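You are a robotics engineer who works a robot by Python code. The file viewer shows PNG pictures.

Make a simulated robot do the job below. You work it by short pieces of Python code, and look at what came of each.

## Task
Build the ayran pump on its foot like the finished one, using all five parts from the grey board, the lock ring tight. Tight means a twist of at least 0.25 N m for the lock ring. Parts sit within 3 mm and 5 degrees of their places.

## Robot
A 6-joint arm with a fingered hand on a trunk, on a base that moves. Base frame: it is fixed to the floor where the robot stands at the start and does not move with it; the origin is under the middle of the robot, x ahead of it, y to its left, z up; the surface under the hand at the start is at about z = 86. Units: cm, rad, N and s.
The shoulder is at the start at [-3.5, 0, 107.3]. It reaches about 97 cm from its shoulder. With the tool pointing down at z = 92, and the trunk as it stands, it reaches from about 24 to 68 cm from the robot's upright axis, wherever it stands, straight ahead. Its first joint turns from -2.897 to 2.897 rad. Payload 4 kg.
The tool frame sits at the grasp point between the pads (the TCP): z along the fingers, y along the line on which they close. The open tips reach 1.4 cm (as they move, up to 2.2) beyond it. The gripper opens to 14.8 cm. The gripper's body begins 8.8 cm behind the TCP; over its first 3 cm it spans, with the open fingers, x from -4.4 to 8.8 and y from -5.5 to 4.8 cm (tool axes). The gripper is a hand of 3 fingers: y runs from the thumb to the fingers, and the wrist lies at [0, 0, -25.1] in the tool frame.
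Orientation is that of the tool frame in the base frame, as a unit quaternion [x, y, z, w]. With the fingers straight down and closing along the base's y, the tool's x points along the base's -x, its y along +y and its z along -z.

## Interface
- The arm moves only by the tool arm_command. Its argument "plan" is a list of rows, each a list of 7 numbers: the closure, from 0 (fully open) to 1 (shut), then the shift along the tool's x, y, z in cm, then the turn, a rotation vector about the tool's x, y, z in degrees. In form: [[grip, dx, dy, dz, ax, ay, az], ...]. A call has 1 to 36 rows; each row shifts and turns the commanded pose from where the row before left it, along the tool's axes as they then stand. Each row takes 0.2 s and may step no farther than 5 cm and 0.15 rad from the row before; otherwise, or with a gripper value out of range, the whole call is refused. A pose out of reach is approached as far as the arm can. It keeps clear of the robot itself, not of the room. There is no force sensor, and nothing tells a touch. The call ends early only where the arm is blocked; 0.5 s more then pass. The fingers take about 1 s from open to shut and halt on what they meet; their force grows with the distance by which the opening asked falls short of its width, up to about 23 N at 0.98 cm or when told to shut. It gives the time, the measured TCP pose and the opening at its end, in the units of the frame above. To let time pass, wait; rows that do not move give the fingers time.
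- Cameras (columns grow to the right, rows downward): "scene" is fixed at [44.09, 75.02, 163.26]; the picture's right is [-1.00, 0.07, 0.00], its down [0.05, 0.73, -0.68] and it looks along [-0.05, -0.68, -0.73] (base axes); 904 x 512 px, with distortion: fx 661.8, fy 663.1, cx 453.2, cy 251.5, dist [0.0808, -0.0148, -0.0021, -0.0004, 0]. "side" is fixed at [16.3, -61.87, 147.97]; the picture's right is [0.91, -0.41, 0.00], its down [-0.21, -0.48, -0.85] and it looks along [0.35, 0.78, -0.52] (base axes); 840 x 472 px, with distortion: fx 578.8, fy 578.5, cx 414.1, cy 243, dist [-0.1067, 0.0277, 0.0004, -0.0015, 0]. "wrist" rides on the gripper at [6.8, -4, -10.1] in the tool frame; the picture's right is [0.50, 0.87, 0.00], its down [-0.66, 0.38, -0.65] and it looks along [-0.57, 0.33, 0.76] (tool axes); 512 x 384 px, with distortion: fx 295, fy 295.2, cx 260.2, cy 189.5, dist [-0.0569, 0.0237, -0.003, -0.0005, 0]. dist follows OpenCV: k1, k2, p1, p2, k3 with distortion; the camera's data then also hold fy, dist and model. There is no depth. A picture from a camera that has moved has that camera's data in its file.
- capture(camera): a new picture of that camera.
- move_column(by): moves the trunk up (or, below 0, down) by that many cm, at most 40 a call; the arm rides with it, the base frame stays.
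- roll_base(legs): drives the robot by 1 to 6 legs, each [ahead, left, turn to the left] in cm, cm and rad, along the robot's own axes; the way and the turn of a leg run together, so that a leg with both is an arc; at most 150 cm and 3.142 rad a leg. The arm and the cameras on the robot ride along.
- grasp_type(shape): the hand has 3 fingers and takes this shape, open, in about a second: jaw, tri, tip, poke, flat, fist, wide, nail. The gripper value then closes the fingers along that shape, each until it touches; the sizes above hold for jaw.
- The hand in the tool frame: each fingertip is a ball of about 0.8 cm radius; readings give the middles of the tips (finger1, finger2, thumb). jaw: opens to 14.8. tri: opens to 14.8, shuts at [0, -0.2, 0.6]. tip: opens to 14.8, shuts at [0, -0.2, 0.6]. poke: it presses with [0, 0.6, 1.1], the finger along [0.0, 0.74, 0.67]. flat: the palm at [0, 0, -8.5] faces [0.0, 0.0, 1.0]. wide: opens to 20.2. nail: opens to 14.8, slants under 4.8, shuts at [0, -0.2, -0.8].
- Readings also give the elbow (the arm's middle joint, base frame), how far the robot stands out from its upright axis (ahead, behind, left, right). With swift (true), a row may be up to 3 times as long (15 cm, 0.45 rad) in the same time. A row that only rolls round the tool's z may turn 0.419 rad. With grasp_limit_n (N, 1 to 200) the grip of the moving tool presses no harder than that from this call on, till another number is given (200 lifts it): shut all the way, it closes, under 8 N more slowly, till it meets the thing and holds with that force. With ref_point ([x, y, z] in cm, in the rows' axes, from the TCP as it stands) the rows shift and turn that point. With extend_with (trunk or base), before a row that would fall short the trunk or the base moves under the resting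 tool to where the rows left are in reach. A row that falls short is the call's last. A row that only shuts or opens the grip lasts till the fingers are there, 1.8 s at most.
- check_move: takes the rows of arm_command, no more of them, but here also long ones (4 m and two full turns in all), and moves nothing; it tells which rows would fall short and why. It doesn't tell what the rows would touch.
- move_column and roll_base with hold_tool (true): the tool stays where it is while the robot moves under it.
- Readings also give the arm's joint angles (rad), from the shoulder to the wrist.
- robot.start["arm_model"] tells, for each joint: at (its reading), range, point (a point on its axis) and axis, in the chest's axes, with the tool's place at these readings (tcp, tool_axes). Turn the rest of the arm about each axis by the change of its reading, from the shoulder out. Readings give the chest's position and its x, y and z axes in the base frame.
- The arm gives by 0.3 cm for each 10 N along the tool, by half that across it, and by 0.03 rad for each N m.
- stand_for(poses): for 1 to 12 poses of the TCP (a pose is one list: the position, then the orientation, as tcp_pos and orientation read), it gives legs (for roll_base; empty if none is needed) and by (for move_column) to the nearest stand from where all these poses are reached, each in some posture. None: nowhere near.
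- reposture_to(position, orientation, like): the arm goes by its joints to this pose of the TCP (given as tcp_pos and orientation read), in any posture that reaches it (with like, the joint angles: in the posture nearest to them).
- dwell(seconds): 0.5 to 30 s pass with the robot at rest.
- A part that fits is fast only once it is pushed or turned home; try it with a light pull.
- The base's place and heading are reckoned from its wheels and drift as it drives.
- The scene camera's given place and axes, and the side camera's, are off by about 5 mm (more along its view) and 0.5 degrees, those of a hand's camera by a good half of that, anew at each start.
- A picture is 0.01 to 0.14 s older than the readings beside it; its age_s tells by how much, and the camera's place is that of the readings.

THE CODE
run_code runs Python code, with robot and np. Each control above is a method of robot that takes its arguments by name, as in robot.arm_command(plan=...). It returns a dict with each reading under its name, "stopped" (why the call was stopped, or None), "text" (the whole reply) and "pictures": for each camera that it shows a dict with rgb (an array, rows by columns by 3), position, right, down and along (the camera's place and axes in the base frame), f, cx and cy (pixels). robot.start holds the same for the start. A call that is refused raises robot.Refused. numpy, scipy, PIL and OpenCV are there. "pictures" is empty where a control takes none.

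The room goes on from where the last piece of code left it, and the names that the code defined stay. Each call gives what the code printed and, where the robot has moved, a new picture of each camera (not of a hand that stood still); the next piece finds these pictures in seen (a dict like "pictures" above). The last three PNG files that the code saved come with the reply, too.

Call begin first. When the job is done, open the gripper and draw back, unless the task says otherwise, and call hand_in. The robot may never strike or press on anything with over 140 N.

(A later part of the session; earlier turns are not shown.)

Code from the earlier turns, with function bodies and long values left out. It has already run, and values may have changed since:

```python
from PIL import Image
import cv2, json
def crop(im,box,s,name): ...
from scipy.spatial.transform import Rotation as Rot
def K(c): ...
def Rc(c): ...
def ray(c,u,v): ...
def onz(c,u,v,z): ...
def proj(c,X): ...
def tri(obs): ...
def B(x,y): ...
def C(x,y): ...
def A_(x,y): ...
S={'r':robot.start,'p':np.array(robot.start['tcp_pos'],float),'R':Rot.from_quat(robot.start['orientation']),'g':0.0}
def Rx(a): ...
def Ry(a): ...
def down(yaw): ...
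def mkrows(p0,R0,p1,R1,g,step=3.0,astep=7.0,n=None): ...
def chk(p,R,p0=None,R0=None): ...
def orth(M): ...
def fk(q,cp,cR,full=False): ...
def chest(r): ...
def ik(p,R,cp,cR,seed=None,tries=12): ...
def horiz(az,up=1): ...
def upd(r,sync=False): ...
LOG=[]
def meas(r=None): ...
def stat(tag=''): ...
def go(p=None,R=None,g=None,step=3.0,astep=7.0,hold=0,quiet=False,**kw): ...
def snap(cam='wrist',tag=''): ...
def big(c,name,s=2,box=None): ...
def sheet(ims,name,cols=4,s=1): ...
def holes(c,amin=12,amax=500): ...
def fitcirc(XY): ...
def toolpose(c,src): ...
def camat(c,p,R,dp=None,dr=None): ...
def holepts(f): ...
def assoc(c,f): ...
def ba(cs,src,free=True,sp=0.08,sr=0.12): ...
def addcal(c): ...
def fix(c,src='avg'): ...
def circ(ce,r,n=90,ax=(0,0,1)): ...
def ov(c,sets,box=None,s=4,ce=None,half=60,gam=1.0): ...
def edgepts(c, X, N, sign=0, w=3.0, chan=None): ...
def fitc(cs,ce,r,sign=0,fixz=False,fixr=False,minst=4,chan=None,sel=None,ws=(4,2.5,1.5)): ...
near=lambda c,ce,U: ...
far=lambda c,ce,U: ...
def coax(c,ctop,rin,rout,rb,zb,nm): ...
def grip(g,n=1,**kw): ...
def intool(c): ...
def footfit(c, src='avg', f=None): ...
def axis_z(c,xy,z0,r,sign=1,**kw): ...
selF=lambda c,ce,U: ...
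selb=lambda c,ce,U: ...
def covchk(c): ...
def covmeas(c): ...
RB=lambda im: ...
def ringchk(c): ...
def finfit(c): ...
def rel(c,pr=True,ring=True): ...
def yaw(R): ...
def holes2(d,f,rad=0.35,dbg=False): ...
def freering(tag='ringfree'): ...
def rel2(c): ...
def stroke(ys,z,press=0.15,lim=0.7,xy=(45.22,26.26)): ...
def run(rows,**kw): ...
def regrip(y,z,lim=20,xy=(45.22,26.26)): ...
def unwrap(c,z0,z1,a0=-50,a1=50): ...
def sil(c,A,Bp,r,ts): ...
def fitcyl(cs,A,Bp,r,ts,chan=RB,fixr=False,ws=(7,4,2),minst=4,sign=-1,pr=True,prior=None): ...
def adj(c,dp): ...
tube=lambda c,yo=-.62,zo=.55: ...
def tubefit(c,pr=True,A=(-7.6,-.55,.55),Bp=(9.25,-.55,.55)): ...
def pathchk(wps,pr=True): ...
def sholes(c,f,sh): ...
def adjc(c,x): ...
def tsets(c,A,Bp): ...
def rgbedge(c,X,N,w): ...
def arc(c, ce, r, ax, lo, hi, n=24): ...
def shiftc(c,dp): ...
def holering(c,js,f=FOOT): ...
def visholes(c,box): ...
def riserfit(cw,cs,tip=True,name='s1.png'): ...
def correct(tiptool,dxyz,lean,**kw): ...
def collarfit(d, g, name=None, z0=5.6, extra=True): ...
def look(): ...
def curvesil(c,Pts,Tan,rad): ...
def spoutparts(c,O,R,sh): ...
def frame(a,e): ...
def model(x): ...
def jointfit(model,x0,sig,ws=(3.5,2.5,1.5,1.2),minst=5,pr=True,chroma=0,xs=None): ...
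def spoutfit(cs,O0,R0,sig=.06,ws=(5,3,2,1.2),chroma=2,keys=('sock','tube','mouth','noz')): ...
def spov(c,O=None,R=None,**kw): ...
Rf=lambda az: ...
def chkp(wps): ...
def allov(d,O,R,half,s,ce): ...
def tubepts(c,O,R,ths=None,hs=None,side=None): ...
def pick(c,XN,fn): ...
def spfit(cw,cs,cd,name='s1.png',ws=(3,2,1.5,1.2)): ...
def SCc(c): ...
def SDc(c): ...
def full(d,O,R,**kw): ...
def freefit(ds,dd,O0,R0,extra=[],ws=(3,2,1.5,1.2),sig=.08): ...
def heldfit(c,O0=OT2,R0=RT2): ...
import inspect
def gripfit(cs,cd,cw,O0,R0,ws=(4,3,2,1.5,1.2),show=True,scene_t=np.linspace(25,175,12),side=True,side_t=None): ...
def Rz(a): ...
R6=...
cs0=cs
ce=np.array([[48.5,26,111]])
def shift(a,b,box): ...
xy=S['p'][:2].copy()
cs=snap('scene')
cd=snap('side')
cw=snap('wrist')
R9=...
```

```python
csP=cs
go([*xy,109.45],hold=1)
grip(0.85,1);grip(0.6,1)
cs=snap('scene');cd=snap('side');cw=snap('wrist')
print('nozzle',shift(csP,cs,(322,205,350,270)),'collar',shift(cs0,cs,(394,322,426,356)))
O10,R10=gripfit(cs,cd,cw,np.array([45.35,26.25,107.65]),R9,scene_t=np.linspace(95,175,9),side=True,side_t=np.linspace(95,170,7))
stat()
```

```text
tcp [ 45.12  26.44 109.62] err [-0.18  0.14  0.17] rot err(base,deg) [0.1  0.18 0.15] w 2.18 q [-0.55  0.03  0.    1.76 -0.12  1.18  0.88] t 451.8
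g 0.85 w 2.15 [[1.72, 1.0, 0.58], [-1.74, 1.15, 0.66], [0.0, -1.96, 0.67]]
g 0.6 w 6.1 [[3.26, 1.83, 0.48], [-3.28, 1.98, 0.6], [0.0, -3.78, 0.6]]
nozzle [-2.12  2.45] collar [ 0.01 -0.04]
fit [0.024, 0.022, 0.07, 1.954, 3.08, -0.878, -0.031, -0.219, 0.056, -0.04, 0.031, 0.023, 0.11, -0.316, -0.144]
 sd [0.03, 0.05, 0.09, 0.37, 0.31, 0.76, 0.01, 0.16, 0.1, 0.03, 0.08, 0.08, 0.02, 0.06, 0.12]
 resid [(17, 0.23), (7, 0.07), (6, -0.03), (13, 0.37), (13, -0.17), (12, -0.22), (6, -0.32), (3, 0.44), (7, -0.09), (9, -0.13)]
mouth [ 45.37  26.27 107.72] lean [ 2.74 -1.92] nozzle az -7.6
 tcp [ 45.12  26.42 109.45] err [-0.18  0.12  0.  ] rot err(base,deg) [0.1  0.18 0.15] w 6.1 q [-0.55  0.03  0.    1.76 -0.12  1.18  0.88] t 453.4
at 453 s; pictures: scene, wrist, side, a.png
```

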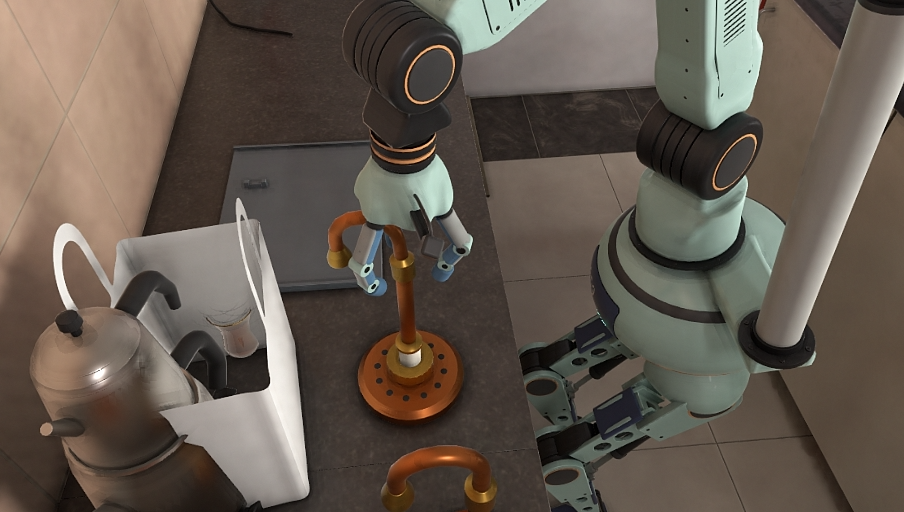

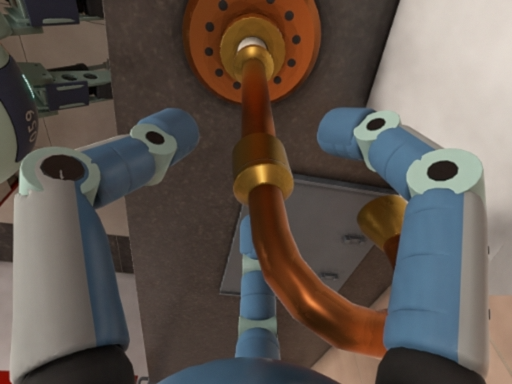

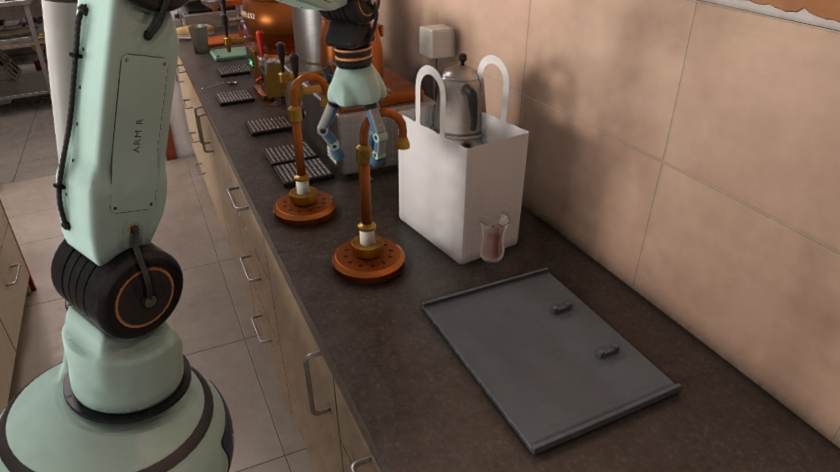

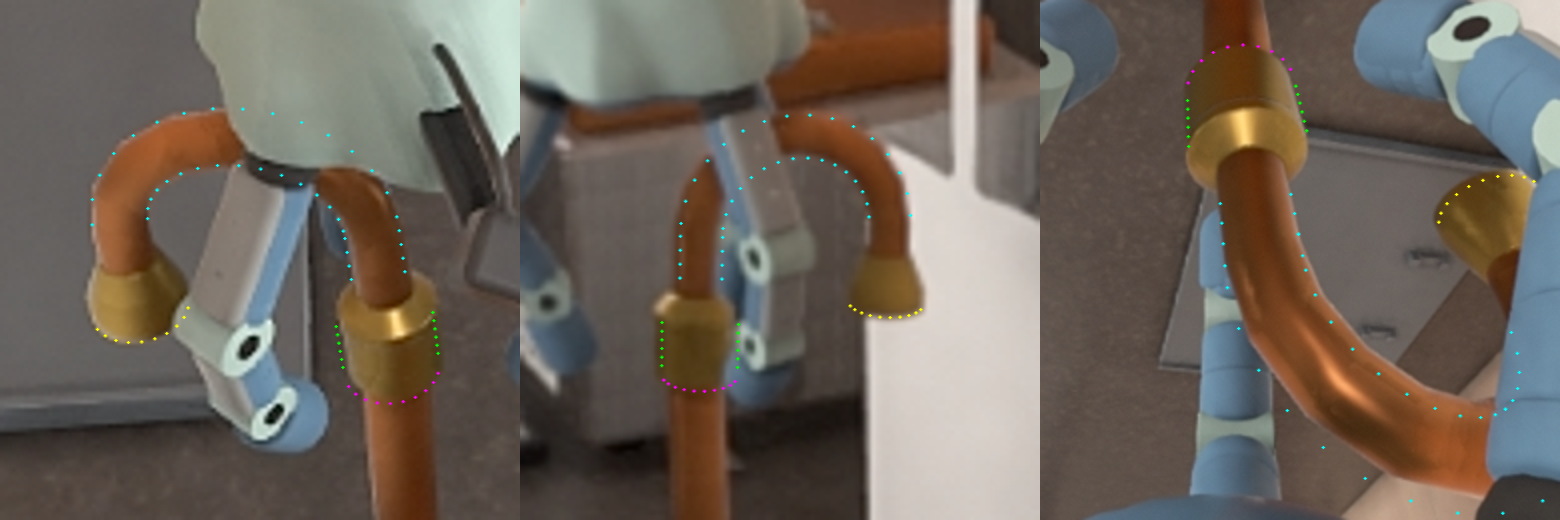

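```python
go([*xy,116],step=2,quiet=True)
go([*xy,126],step=3,quiet=True)
print(chkp([([38,15,128],down(-90))]) if False else '')
go([38,16,128],down(-100),step=4)
cs=snap('scene');cd=snap('side');cw=snap('wrist')
Oa,Ra=freefit(SCc(cs),SDc(cd),np.array([45.33,26.33,107.7]),R10)
ce=(Oa+[3,0,4])[None]
sheet([full(SCc(cs),Oa,Ra,ce=ce,half=65,s=6),full(SDc(cd),Oa,Ra,ce=ce,half=39,s=10)],'a.png',2)
```

```text
tcp [ 37.91  16.02 128.05] err [-0.09  0.02  0.05] rot err(base,deg) [0.25 0.06 0.02] w 6.09 q [-0.39 -0.25  0.    1.53 -0.06  1.71  0.56] t 457.5
fit [-0.06, -0.006, 0.135, -2.162, 1.034, -0.138, -0.022, -0.095, -0.037, 0.031, 0.153, 0.033]
 sd [0.02, 0.08, 0.09, 0.38, 0.25, 0.49, 0.01, 0.11, 0.08, 0.06, 0.17, 0.08]
 resid [(9, 0.26), (5, -0.06), (7, -0.19), (6, -0.17), (14, -0.2), (10, -0.35), (4, -0.3), (7, -0.24), (3, -0.51), (15, -0.4), (21, 0.24), (17, 0.25)]
mouth [ 45.27  26.32 107.83] lean [3.77 0.23] nozzle az -7.9
at 458 s; pictures: scene, wrist, side, a.png
```

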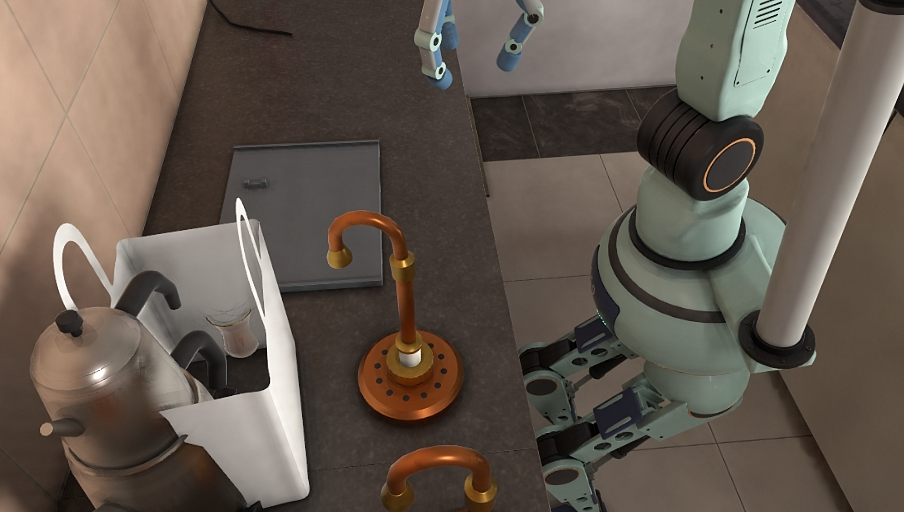

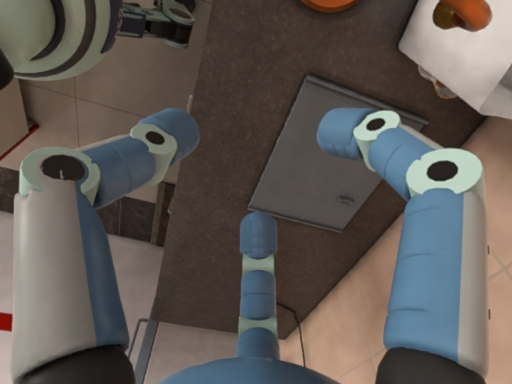

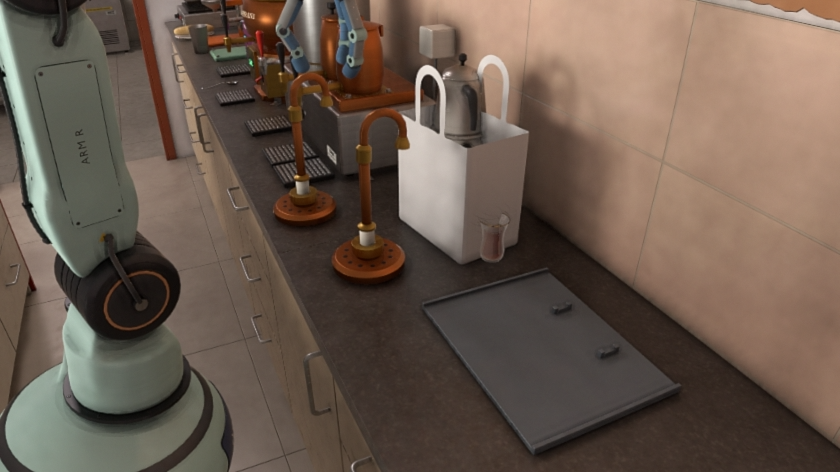

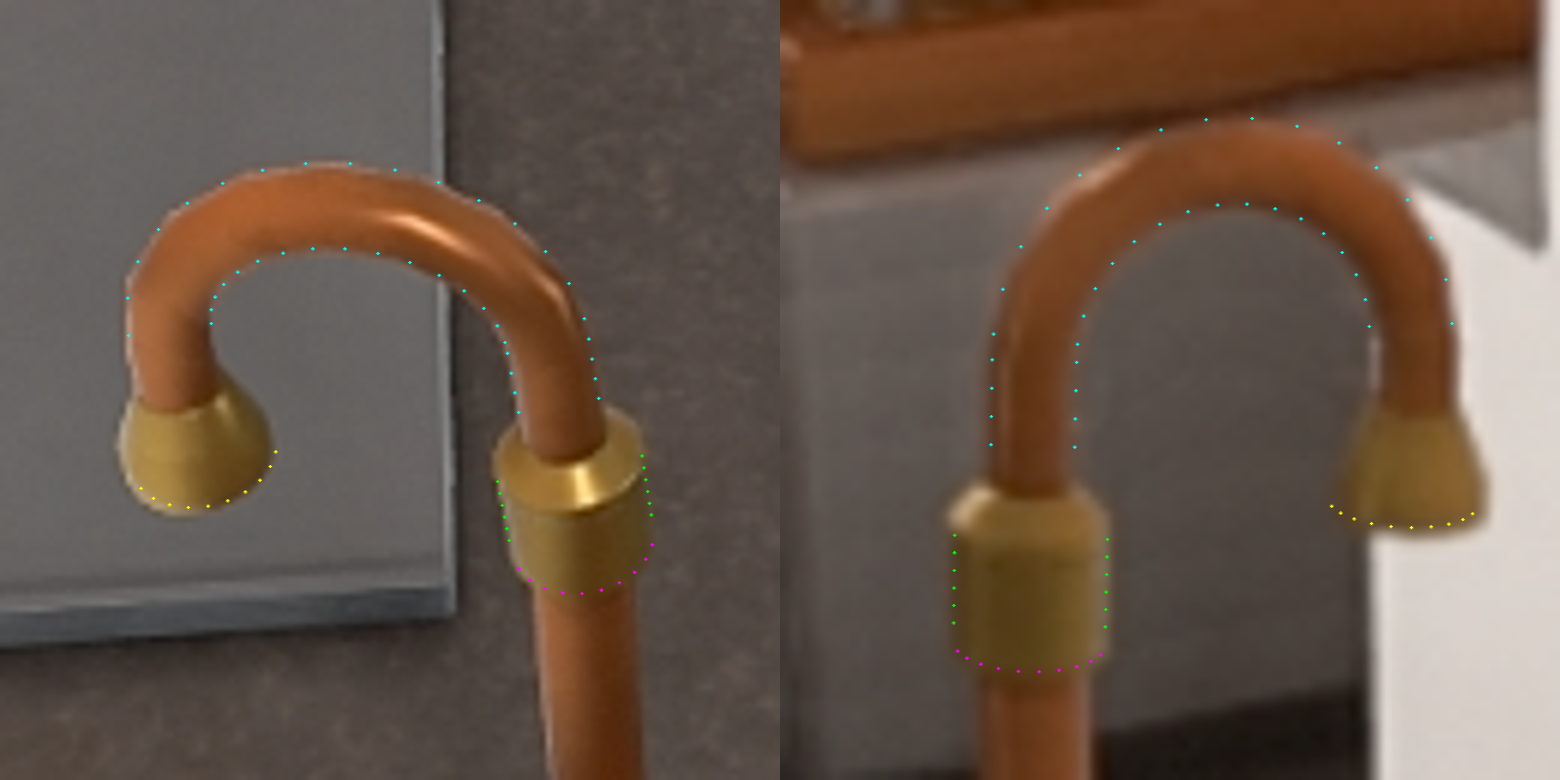

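```python
az=np.radians(1.5);Rf=frame([0,0,1],[np.cos(az),np.sin(az),0]);Of=np.array([39.6,51.9,107.7])
ce=(Of+[3,0,4])[None]
ims=[full(SCc(cs),Of,Rf,box=(372,382,502,512),s=6),full(SDc(cd),Of,Rf,ce=ce,half=39,s=10)]
sheet(ims,'a.png',2)
I=Image.fromarray((255*(cd['rgb']/255.)**.8).astype(np.uint8)).crop((260,60,430,290)).resize((850,1150),Image.BICUBIC);I.save('b.png')
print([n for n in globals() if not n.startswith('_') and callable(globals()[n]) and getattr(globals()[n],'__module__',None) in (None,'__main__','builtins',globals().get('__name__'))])
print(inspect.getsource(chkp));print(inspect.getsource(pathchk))
```

```text
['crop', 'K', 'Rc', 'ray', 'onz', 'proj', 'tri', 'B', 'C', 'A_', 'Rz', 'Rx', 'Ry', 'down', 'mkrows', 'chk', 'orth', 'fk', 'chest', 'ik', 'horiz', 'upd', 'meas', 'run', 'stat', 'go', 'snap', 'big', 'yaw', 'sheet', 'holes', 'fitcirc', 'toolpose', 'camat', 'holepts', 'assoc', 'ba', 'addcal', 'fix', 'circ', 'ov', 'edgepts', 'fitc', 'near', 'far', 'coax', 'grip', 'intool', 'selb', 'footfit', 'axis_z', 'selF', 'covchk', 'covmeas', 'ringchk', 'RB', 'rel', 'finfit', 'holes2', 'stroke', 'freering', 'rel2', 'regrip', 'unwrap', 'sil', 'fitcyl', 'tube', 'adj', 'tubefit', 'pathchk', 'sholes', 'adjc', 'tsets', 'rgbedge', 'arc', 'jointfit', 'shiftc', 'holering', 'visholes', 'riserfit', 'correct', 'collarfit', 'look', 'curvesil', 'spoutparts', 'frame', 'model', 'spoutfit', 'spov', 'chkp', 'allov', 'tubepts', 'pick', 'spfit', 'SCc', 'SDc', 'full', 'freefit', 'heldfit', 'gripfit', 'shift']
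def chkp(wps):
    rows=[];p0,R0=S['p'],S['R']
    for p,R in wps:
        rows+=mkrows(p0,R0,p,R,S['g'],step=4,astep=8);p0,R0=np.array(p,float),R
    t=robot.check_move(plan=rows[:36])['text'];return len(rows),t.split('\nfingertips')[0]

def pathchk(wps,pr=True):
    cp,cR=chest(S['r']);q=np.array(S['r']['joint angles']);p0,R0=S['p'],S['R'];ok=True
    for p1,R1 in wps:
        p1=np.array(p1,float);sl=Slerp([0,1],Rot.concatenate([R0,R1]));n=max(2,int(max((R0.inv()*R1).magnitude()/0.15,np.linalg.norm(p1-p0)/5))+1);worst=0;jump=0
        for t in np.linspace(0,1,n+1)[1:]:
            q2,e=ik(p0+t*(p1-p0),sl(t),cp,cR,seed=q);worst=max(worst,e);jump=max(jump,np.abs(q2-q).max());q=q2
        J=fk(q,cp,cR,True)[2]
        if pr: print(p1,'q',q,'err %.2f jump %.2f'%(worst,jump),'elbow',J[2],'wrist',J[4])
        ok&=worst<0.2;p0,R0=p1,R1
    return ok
at 458 s; pictures: a.png, b.png
```

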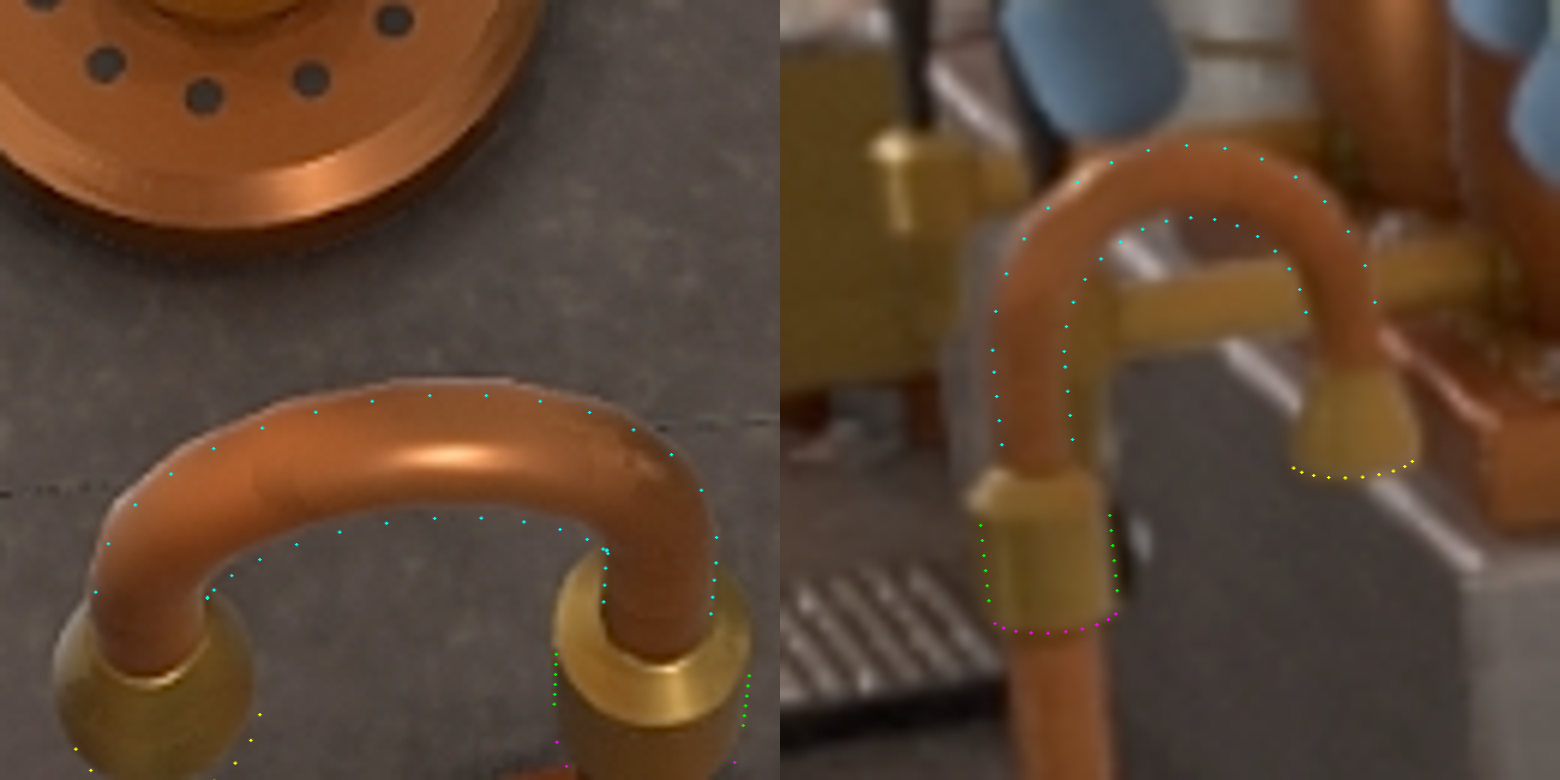

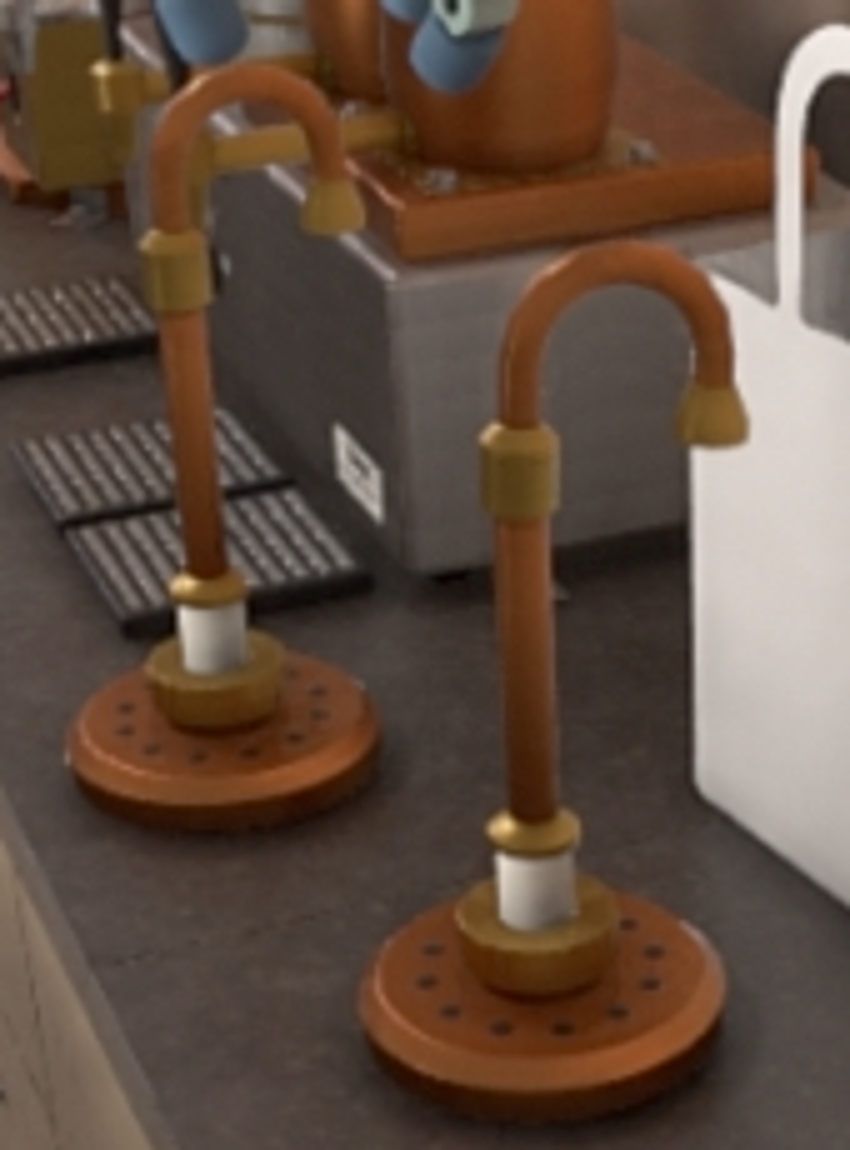

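```python
print(len(LOG))
for i,c in enumerate(LOG):
    if i>len(LOG)-175 and c['cam']=='wrist': print(i,c['tag'],c['tcp'].round(0),end=' | ')
W=[(i,c) for i,c in enumerate(LOG) if c['cam']=='wrist']
print(len(W))
ims=[]
for i,c in W[-72:-8]:
    im=cv2.resize(c['rgb'],(192,144),interpolation=cv2.INTER_AREA).copy();cv2.putText(im,str(i),(2,14),0,.5,(0,255,0),1);ims.append(im)
sheet(ims,'a.png',8)
```

```text
255
81 ring [45. 26. 91.] | 82 ring [45. 26. 91.] | 83 ring [45. 26. 91.] | 84 ringfree [45. 26. 94.] | 85 ringfree [45. 26. 94.] | 86 ringfree [45. 26. 94.] | 87 ring [45. 26. 91.] | 88 ring [45. 26. 91.] | 89 ring [45. 26. 92.] | 90 ring [45. 26. 91.] | 91 ring [45. 26. 91.] | 92 ring [45. 26. 91.] | 93 ring [45. 26. 91.] | 94 ring [45. 26. 91.] | 95 ring [45. 26. 91.] | 96 ringopen [46. 26. 91.] | 97 ring [46. 26. 91.] | 98 ringopen [45. 26. 91.] | 99 ring [45. 26. 91.] | 100 ring [45. 26. 91.] | 101 ring [45. 26. 91.] | 102 ring [45. 26. 91.] | 103 ring [45. 26. 91.] | 104 ring [45. 26. 91.] | 105 ring [45. 26. 91.] | 106 ring [45. 26. 91.] | 107 ring [45. 26. 91.] | 108 ring [45. 26. 91.] | 109 ring [45. 26. 91.] | 110 ring [45. 26. 91.] | 111 ringopen [45. 26. 91.] | 112 ring [45. 26. 91.] | 113 ring [45. 26. 91.] | 114 ring [45. 26. 91.] | 115 ring [45. 26. 91.] | 116 ring [45. 26. 91.] | 117 ring [45. 26. 91.] | 118 ring [45. 26. 91.] | 119 ring [45. 26. 91.] | 120 ring [45. 26. 91.] | 121 ring [45. 26. 91.] | 122 ringopen [45. 26. 91.] | 123 ringfree [45. 26. 95.] | 124 ringfree [45. 26. 96.] | 125 ringfree [45. 26. 96.] | 126 sp0 [60.  2. 96.] | 127 ri0 [66. -6. 97.] | 128 ri1 [67. -5. 96.] | 129 ri2 [67. -3. 97.] | 130 sp1 [61.  3. 96.] | 131 ri3 [68. -5. 98.] | 132 ri [70. -6. 92.] | 133 ri [70. -6. 89.] | 134 ri [70. -5. 89.] | 135 ri [70. -6. 89.] | 137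 ri [70. -6. 89.] | 139 ri [70. -6. 89.] | 140 ri [70. -5. 92.] | 141 ri [67. -5. 94.] | 142 ri [66. -5. 95.] | 143 ri [70. -5. 89.] | 144 ri [70. -5. 89.] | 145 ri [70. -5. 89.] | 146 ri [70. -6. 91.] | 147 ri [66. -6. 97.] | 148 ri [ 46.  20. 106.] | 149 ri [ 46.  26. 103.] | 151 ri [ 46.  26. 102.] | 153 ri [ 46.  26. 101.] | 155 ri [ 46.  26. 101.] | 157 ri [ 46.  26. 101.] | 159 ri [ 46.  26. 100.] | 161 ri [ 46.  26. 100.] | 163 ri [ 46.  26. 100.] | 165 ri [ 46.  26. 100.] | 167 ri [ 46.  26. 100.] | 169 riser_up [ 46.  14. 106.] | 171 sq0 [60.  3. 96.] | 172 sq1 [60.  1. 95.] | 173 sq2 [61.  1. 95.] | 174 sq3 [61.  1. 97.] | 175 sp [65.  6. 91.] | 176 sp [65.  5. 89.] | 177 sp [65.  6. 88.] | 178 sp [65.  6. 88.] | 179 sp [65.  6. 90.] | 180 sp [65.  6. 90.] | 181 sp [65.  5. 89.] | 182 sp [65.  5. 89.] | 183 sp [65.  6. 90.] | 184 sp [ 46.   6. 108.] | 185 sp [ 45.  26. 118.] | 188 sp [ 44.  26. 117.] | 191 sp [ 44.  27. 117.] | 194 sp [ 44.  27. 116.] | 197 sp [ 44.  27. 115.] | 200 sp [ 44.  27. 115.] | 203 sp [ 44.  27. 115.] | 206 sp [ 41.  29. 115.] | 209 sp [ 44.  27. 124.] | 212 sp [ 46.  27. 115.] | 215 sp [ 45.  26. 110.] | 218 sp [ 45.  26. 110.] | 219 sp [ 45.  26. 110.] | 224  [ 45.  26. 110.] | 227  [ 45.  26. 110.] | 230  [ 45.  26. 110.] | 233  [ 45.  26. 110.] | 236  [ 45.  26. 110.] | 239  [ 45.  26. 110.] | 242  [ 45.  26. 110.] | 245  [ 45.  26. 110.] | 248  [ 45.  26. 110.] | 251  [ 45.  26. 109.] | 254  [ 38.  16. 128.] | 191
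at 458 s; pictures: a.png
```

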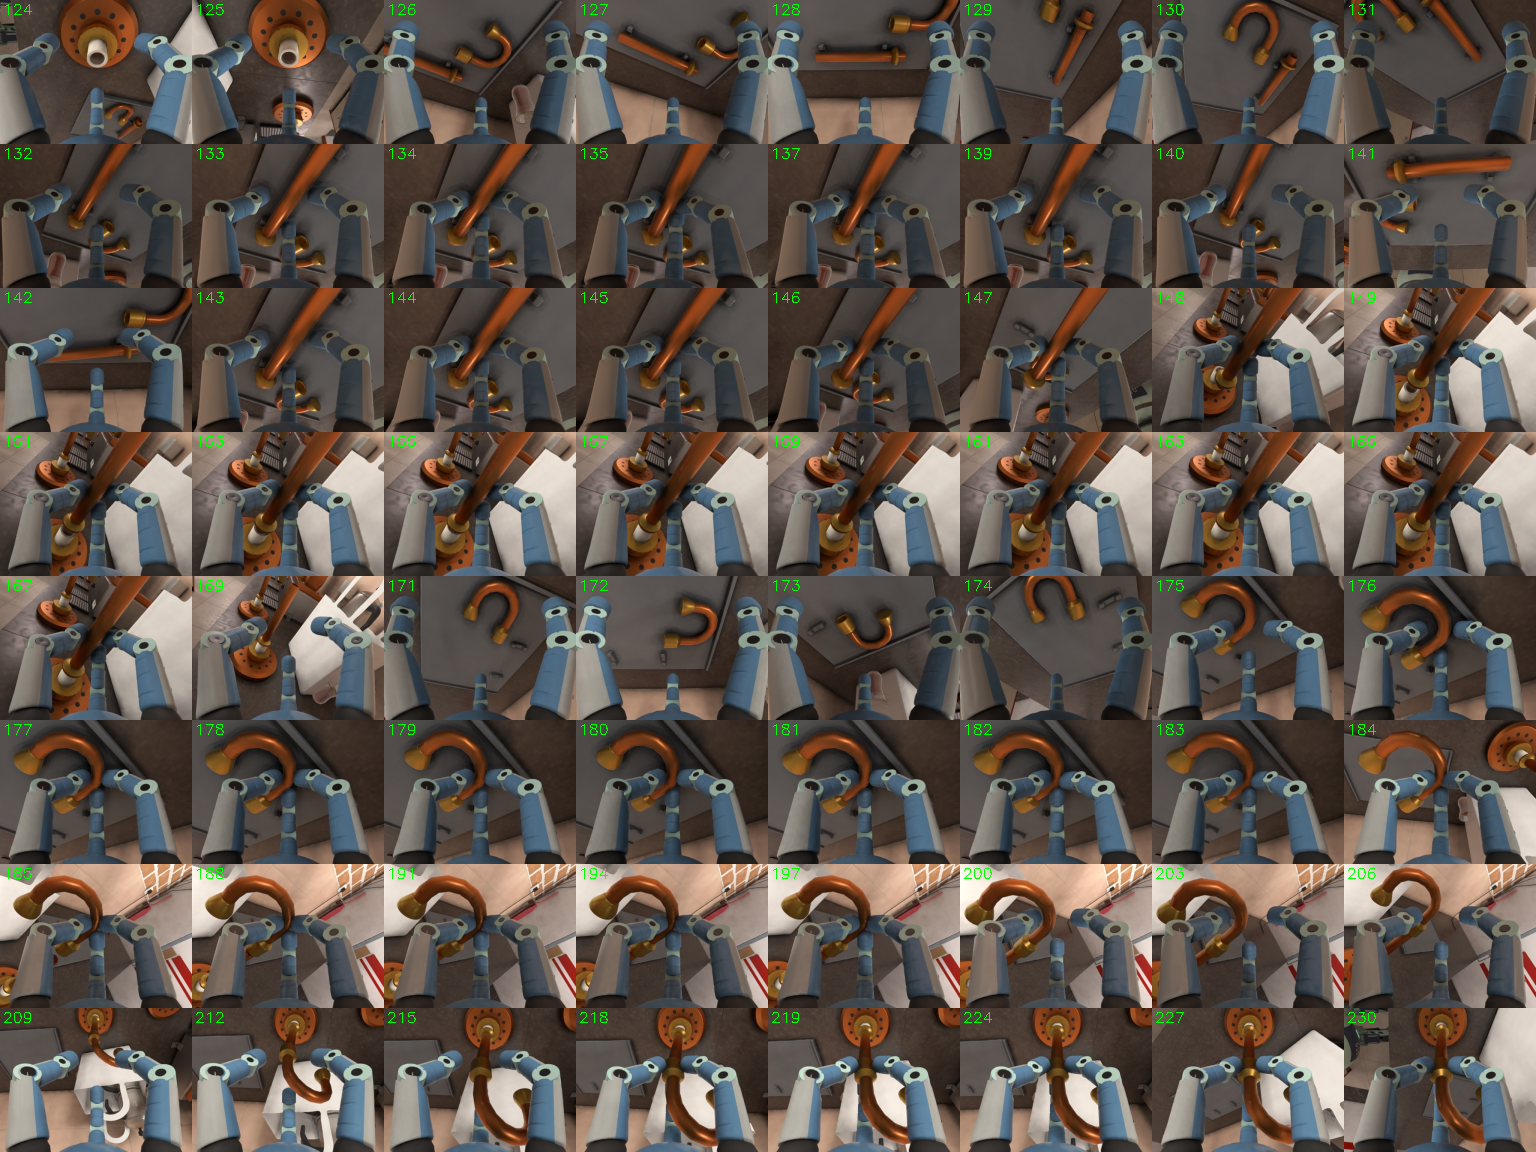

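```python
def cr(i,box,s,gam=.65):
    im=(255*(LOG[i]['rgb']/255.)**gam).astype(np.uint8)
    return np.array(Image.fromarray(im).crop(box).resize(((box[2]-box[0])*s,(box[3]-box[1])*s),Image.BICUBIC))
sheet([cr(141,(95,10,470,110),4),cr(128,(90,95,465,195),4)],'a.png',1)
sheet([cr(142,(310,30,410,130),5),cr(173,(160,80,260,180),5),cr(127,(300,70,400,170),5),cr(129,(290,0,390,100),5),cr(130,(330,110,430,210),5),cr(125,(210,100,310,200),5)],'b.png',3)
```

```text
at 458 s; pictures: a.png, b.png
```

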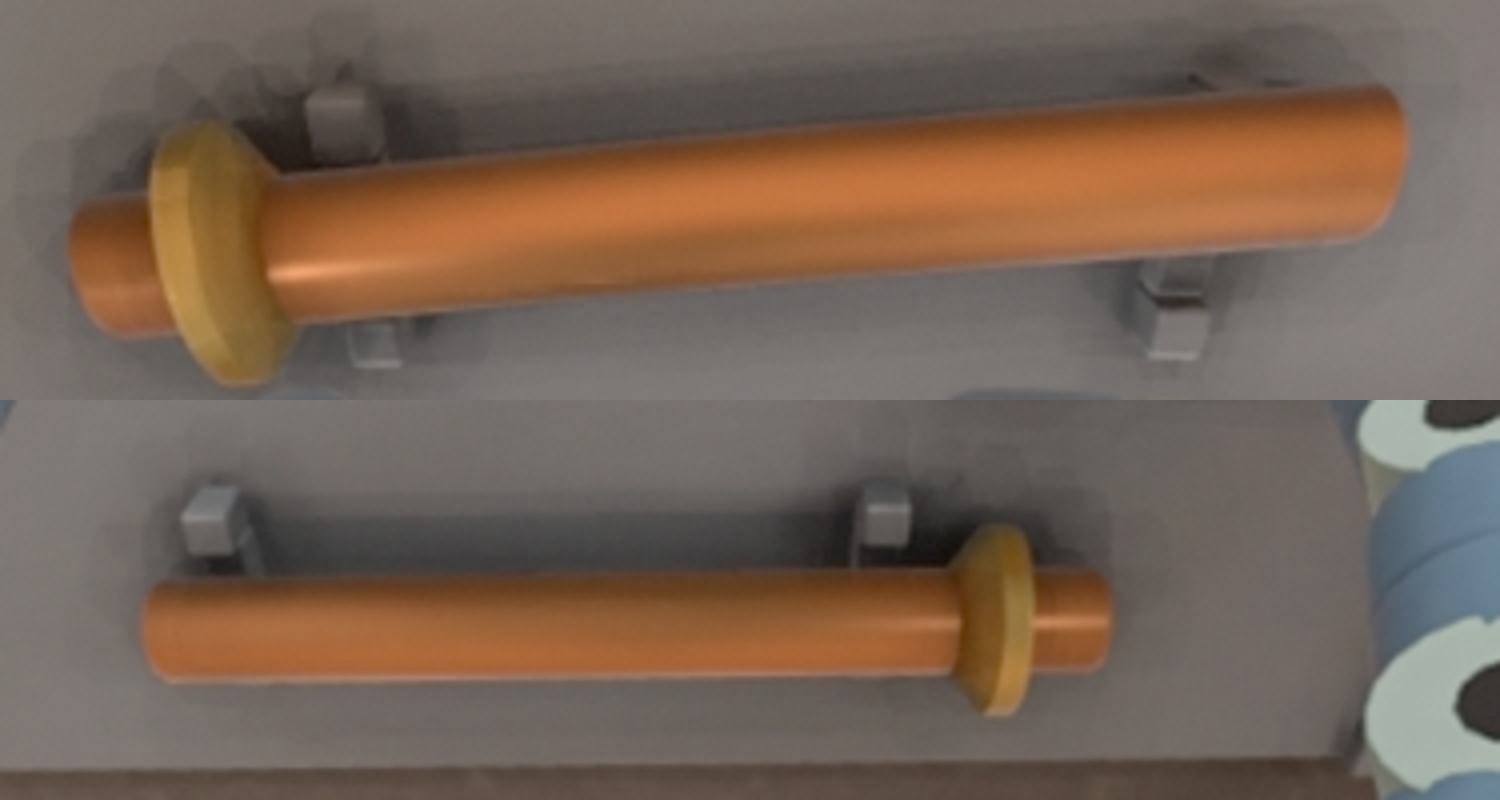

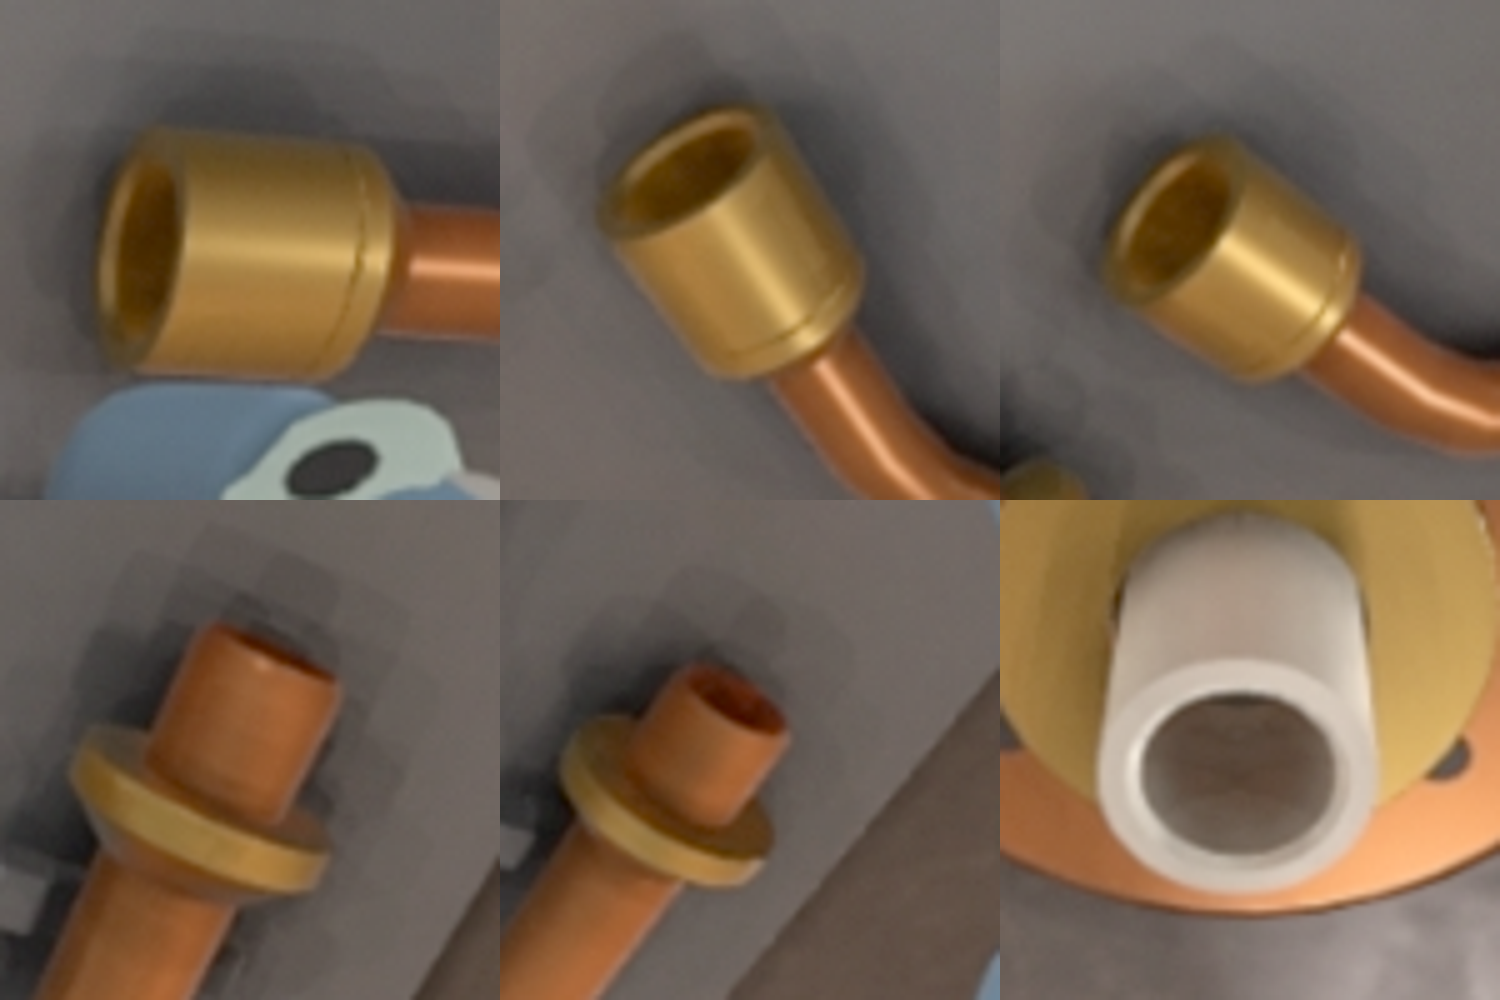

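```python
Rl=Rot.from_rotvec([0.3,3.0,0],degrees=True)*down(-99)
ax=np.array([45.36,26.29]);pvt=np.array([*ax,108.4])
pl=pvt-Rl.apply([0,0,1.3])
print(pl)
go([pl[0]+0.8,pl[1],126],Rl,step=4,quiet=True)
go(pl+Rl.apply([0,0,-7]),Rl,step=3)
cw=snap('wrist');cs=snap('scene');cd=snap('side')
sheet([full(fix(cw),Oa,Ra,box=(60,0,460,384),s=2)],'a.png',1)
```

```text
[ 45.43  26.28 109.7 ]
 tcp [ 45.77  26.5  116.79] err [-0.02  0.25  0.1 ] rot err(base,deg) [-0.06  0.07 -0.01] w 6.09 q [-0.53  0.07  0.    1.49 -0.05  1.48  0.69] t 460.7
at 461 s; pictures: scene, wrist, side, a.png
```

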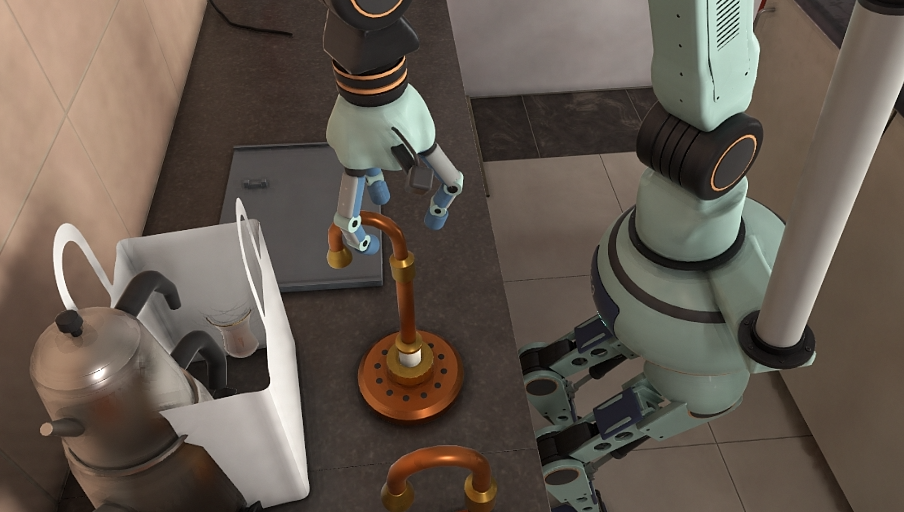

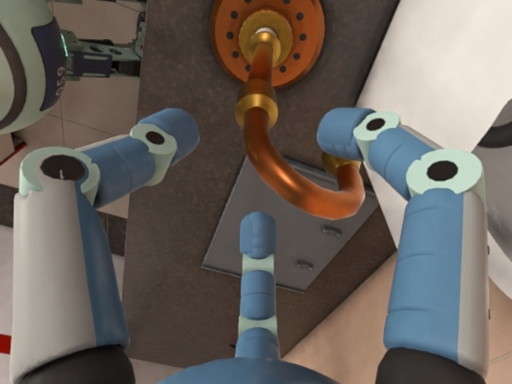

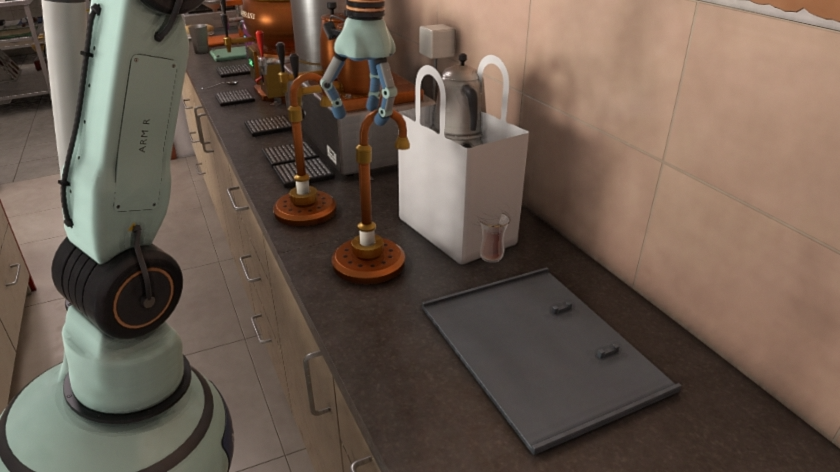

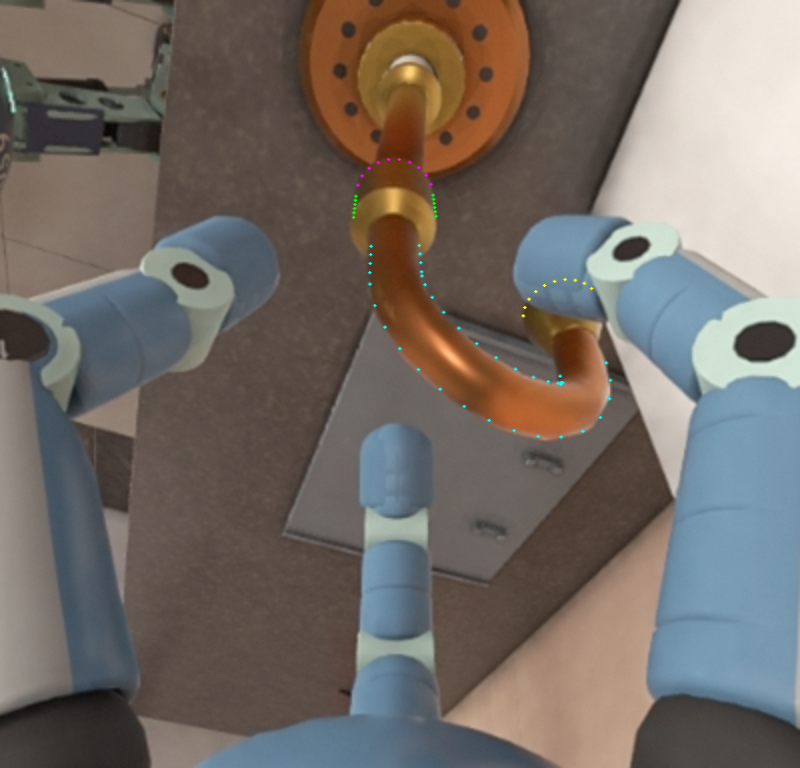

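```python
go(pl+[0,-.05,0.05],Rl,step=2,hold=1)
grip(1.0,1,grasp_limit_n=5)
grip(1.0,1,grasp_limit_n=14)
correct([0,0,1.3],[0,0,-0.1],[3.0,-0.3],astep=1.5,hold=1)
go([S['p'][0],S['p'][1],109.3],hold=1)
cs=snap('scene');cd=snap('side');cw=snap('wrist')
O11,R11=gripfit(cs,cd,cw,np.array([45.35,26.25,107.65]),R9,scene_t=np.linspace(95,175,9),side=True,side_t=np.linspace(95,170,7))
print(S['p'],S['r']['fingertips'])
```

```text
tcp [ 45.36  26.48 109.93] err [-0.07  0.25  0.18] rot err(base,deg) [ 0.02 -0.02 -0.01] w 6.09 q [-0.52  0.08  0.    1.68 -0.06  1.28  0.69] t 462.0
g 1.0 w 2.18 [[1.56, 0.93, 0.59], [-1.91, 1.14, 0.64], [0.03, -1.79, 0.6]]
g 1.0 w 2.05 [[1.5, 0.97, 0.56], [-1.71, 1.13, 0.6], [-0.02, -1.67, 0.62]]
 tcp [ 45.24  26.5  109.89] err [-0.12  0.26  0.24] rot err(base,deg) [ 0.25  0.06 -0.17] w 2.02 q [-0.53  0.05  0.    1.72 -0.09  1.22  0.72] t 465.6
 tcp [ 45.17  26.47 109.8 ] err [-0.19  0.23  0.5 ] rot err(base,deg) [ 0.32 -0.03 -0.08] w 2.14 q [-0.53  0.05  0.    1.73 -0.09  1.22  0.72] t 466.2
fit [0.03, -0.13, 0.014, 0.086, 1.901, 0.994, -0.027, -0.036, -0.0, -0.052, 0.033, -0.021, 0.104, -0.253, 0.024]
 sd [0.02, 0.05, 0.06, 0.3, 0.25, 0.64, 0.01, 0.07, 0.07, 0.03, 0.08, 0.06, 0.02, 0.06, 0.06]
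 resid [(15, 0.16), (9, -0.24), (6, -0.18), (13, 0.2), (13, -0.2), (14, -0.25), (6, -0.44), (12, -0.11), (7, 0.08), (8, -0.15)]
mouth [ 45.38  26.12 107.66] lean [ 1.58 -0.03] nozzle az -5.8
[ 45.36  26.24 109.3 ] [[1.46, 0.9, 0.5], [-1.8, 1.0, 0.57], [0.01, -1.7, 0.43]]
at 466 s; pictures: scene, wrist, side, a.png
```

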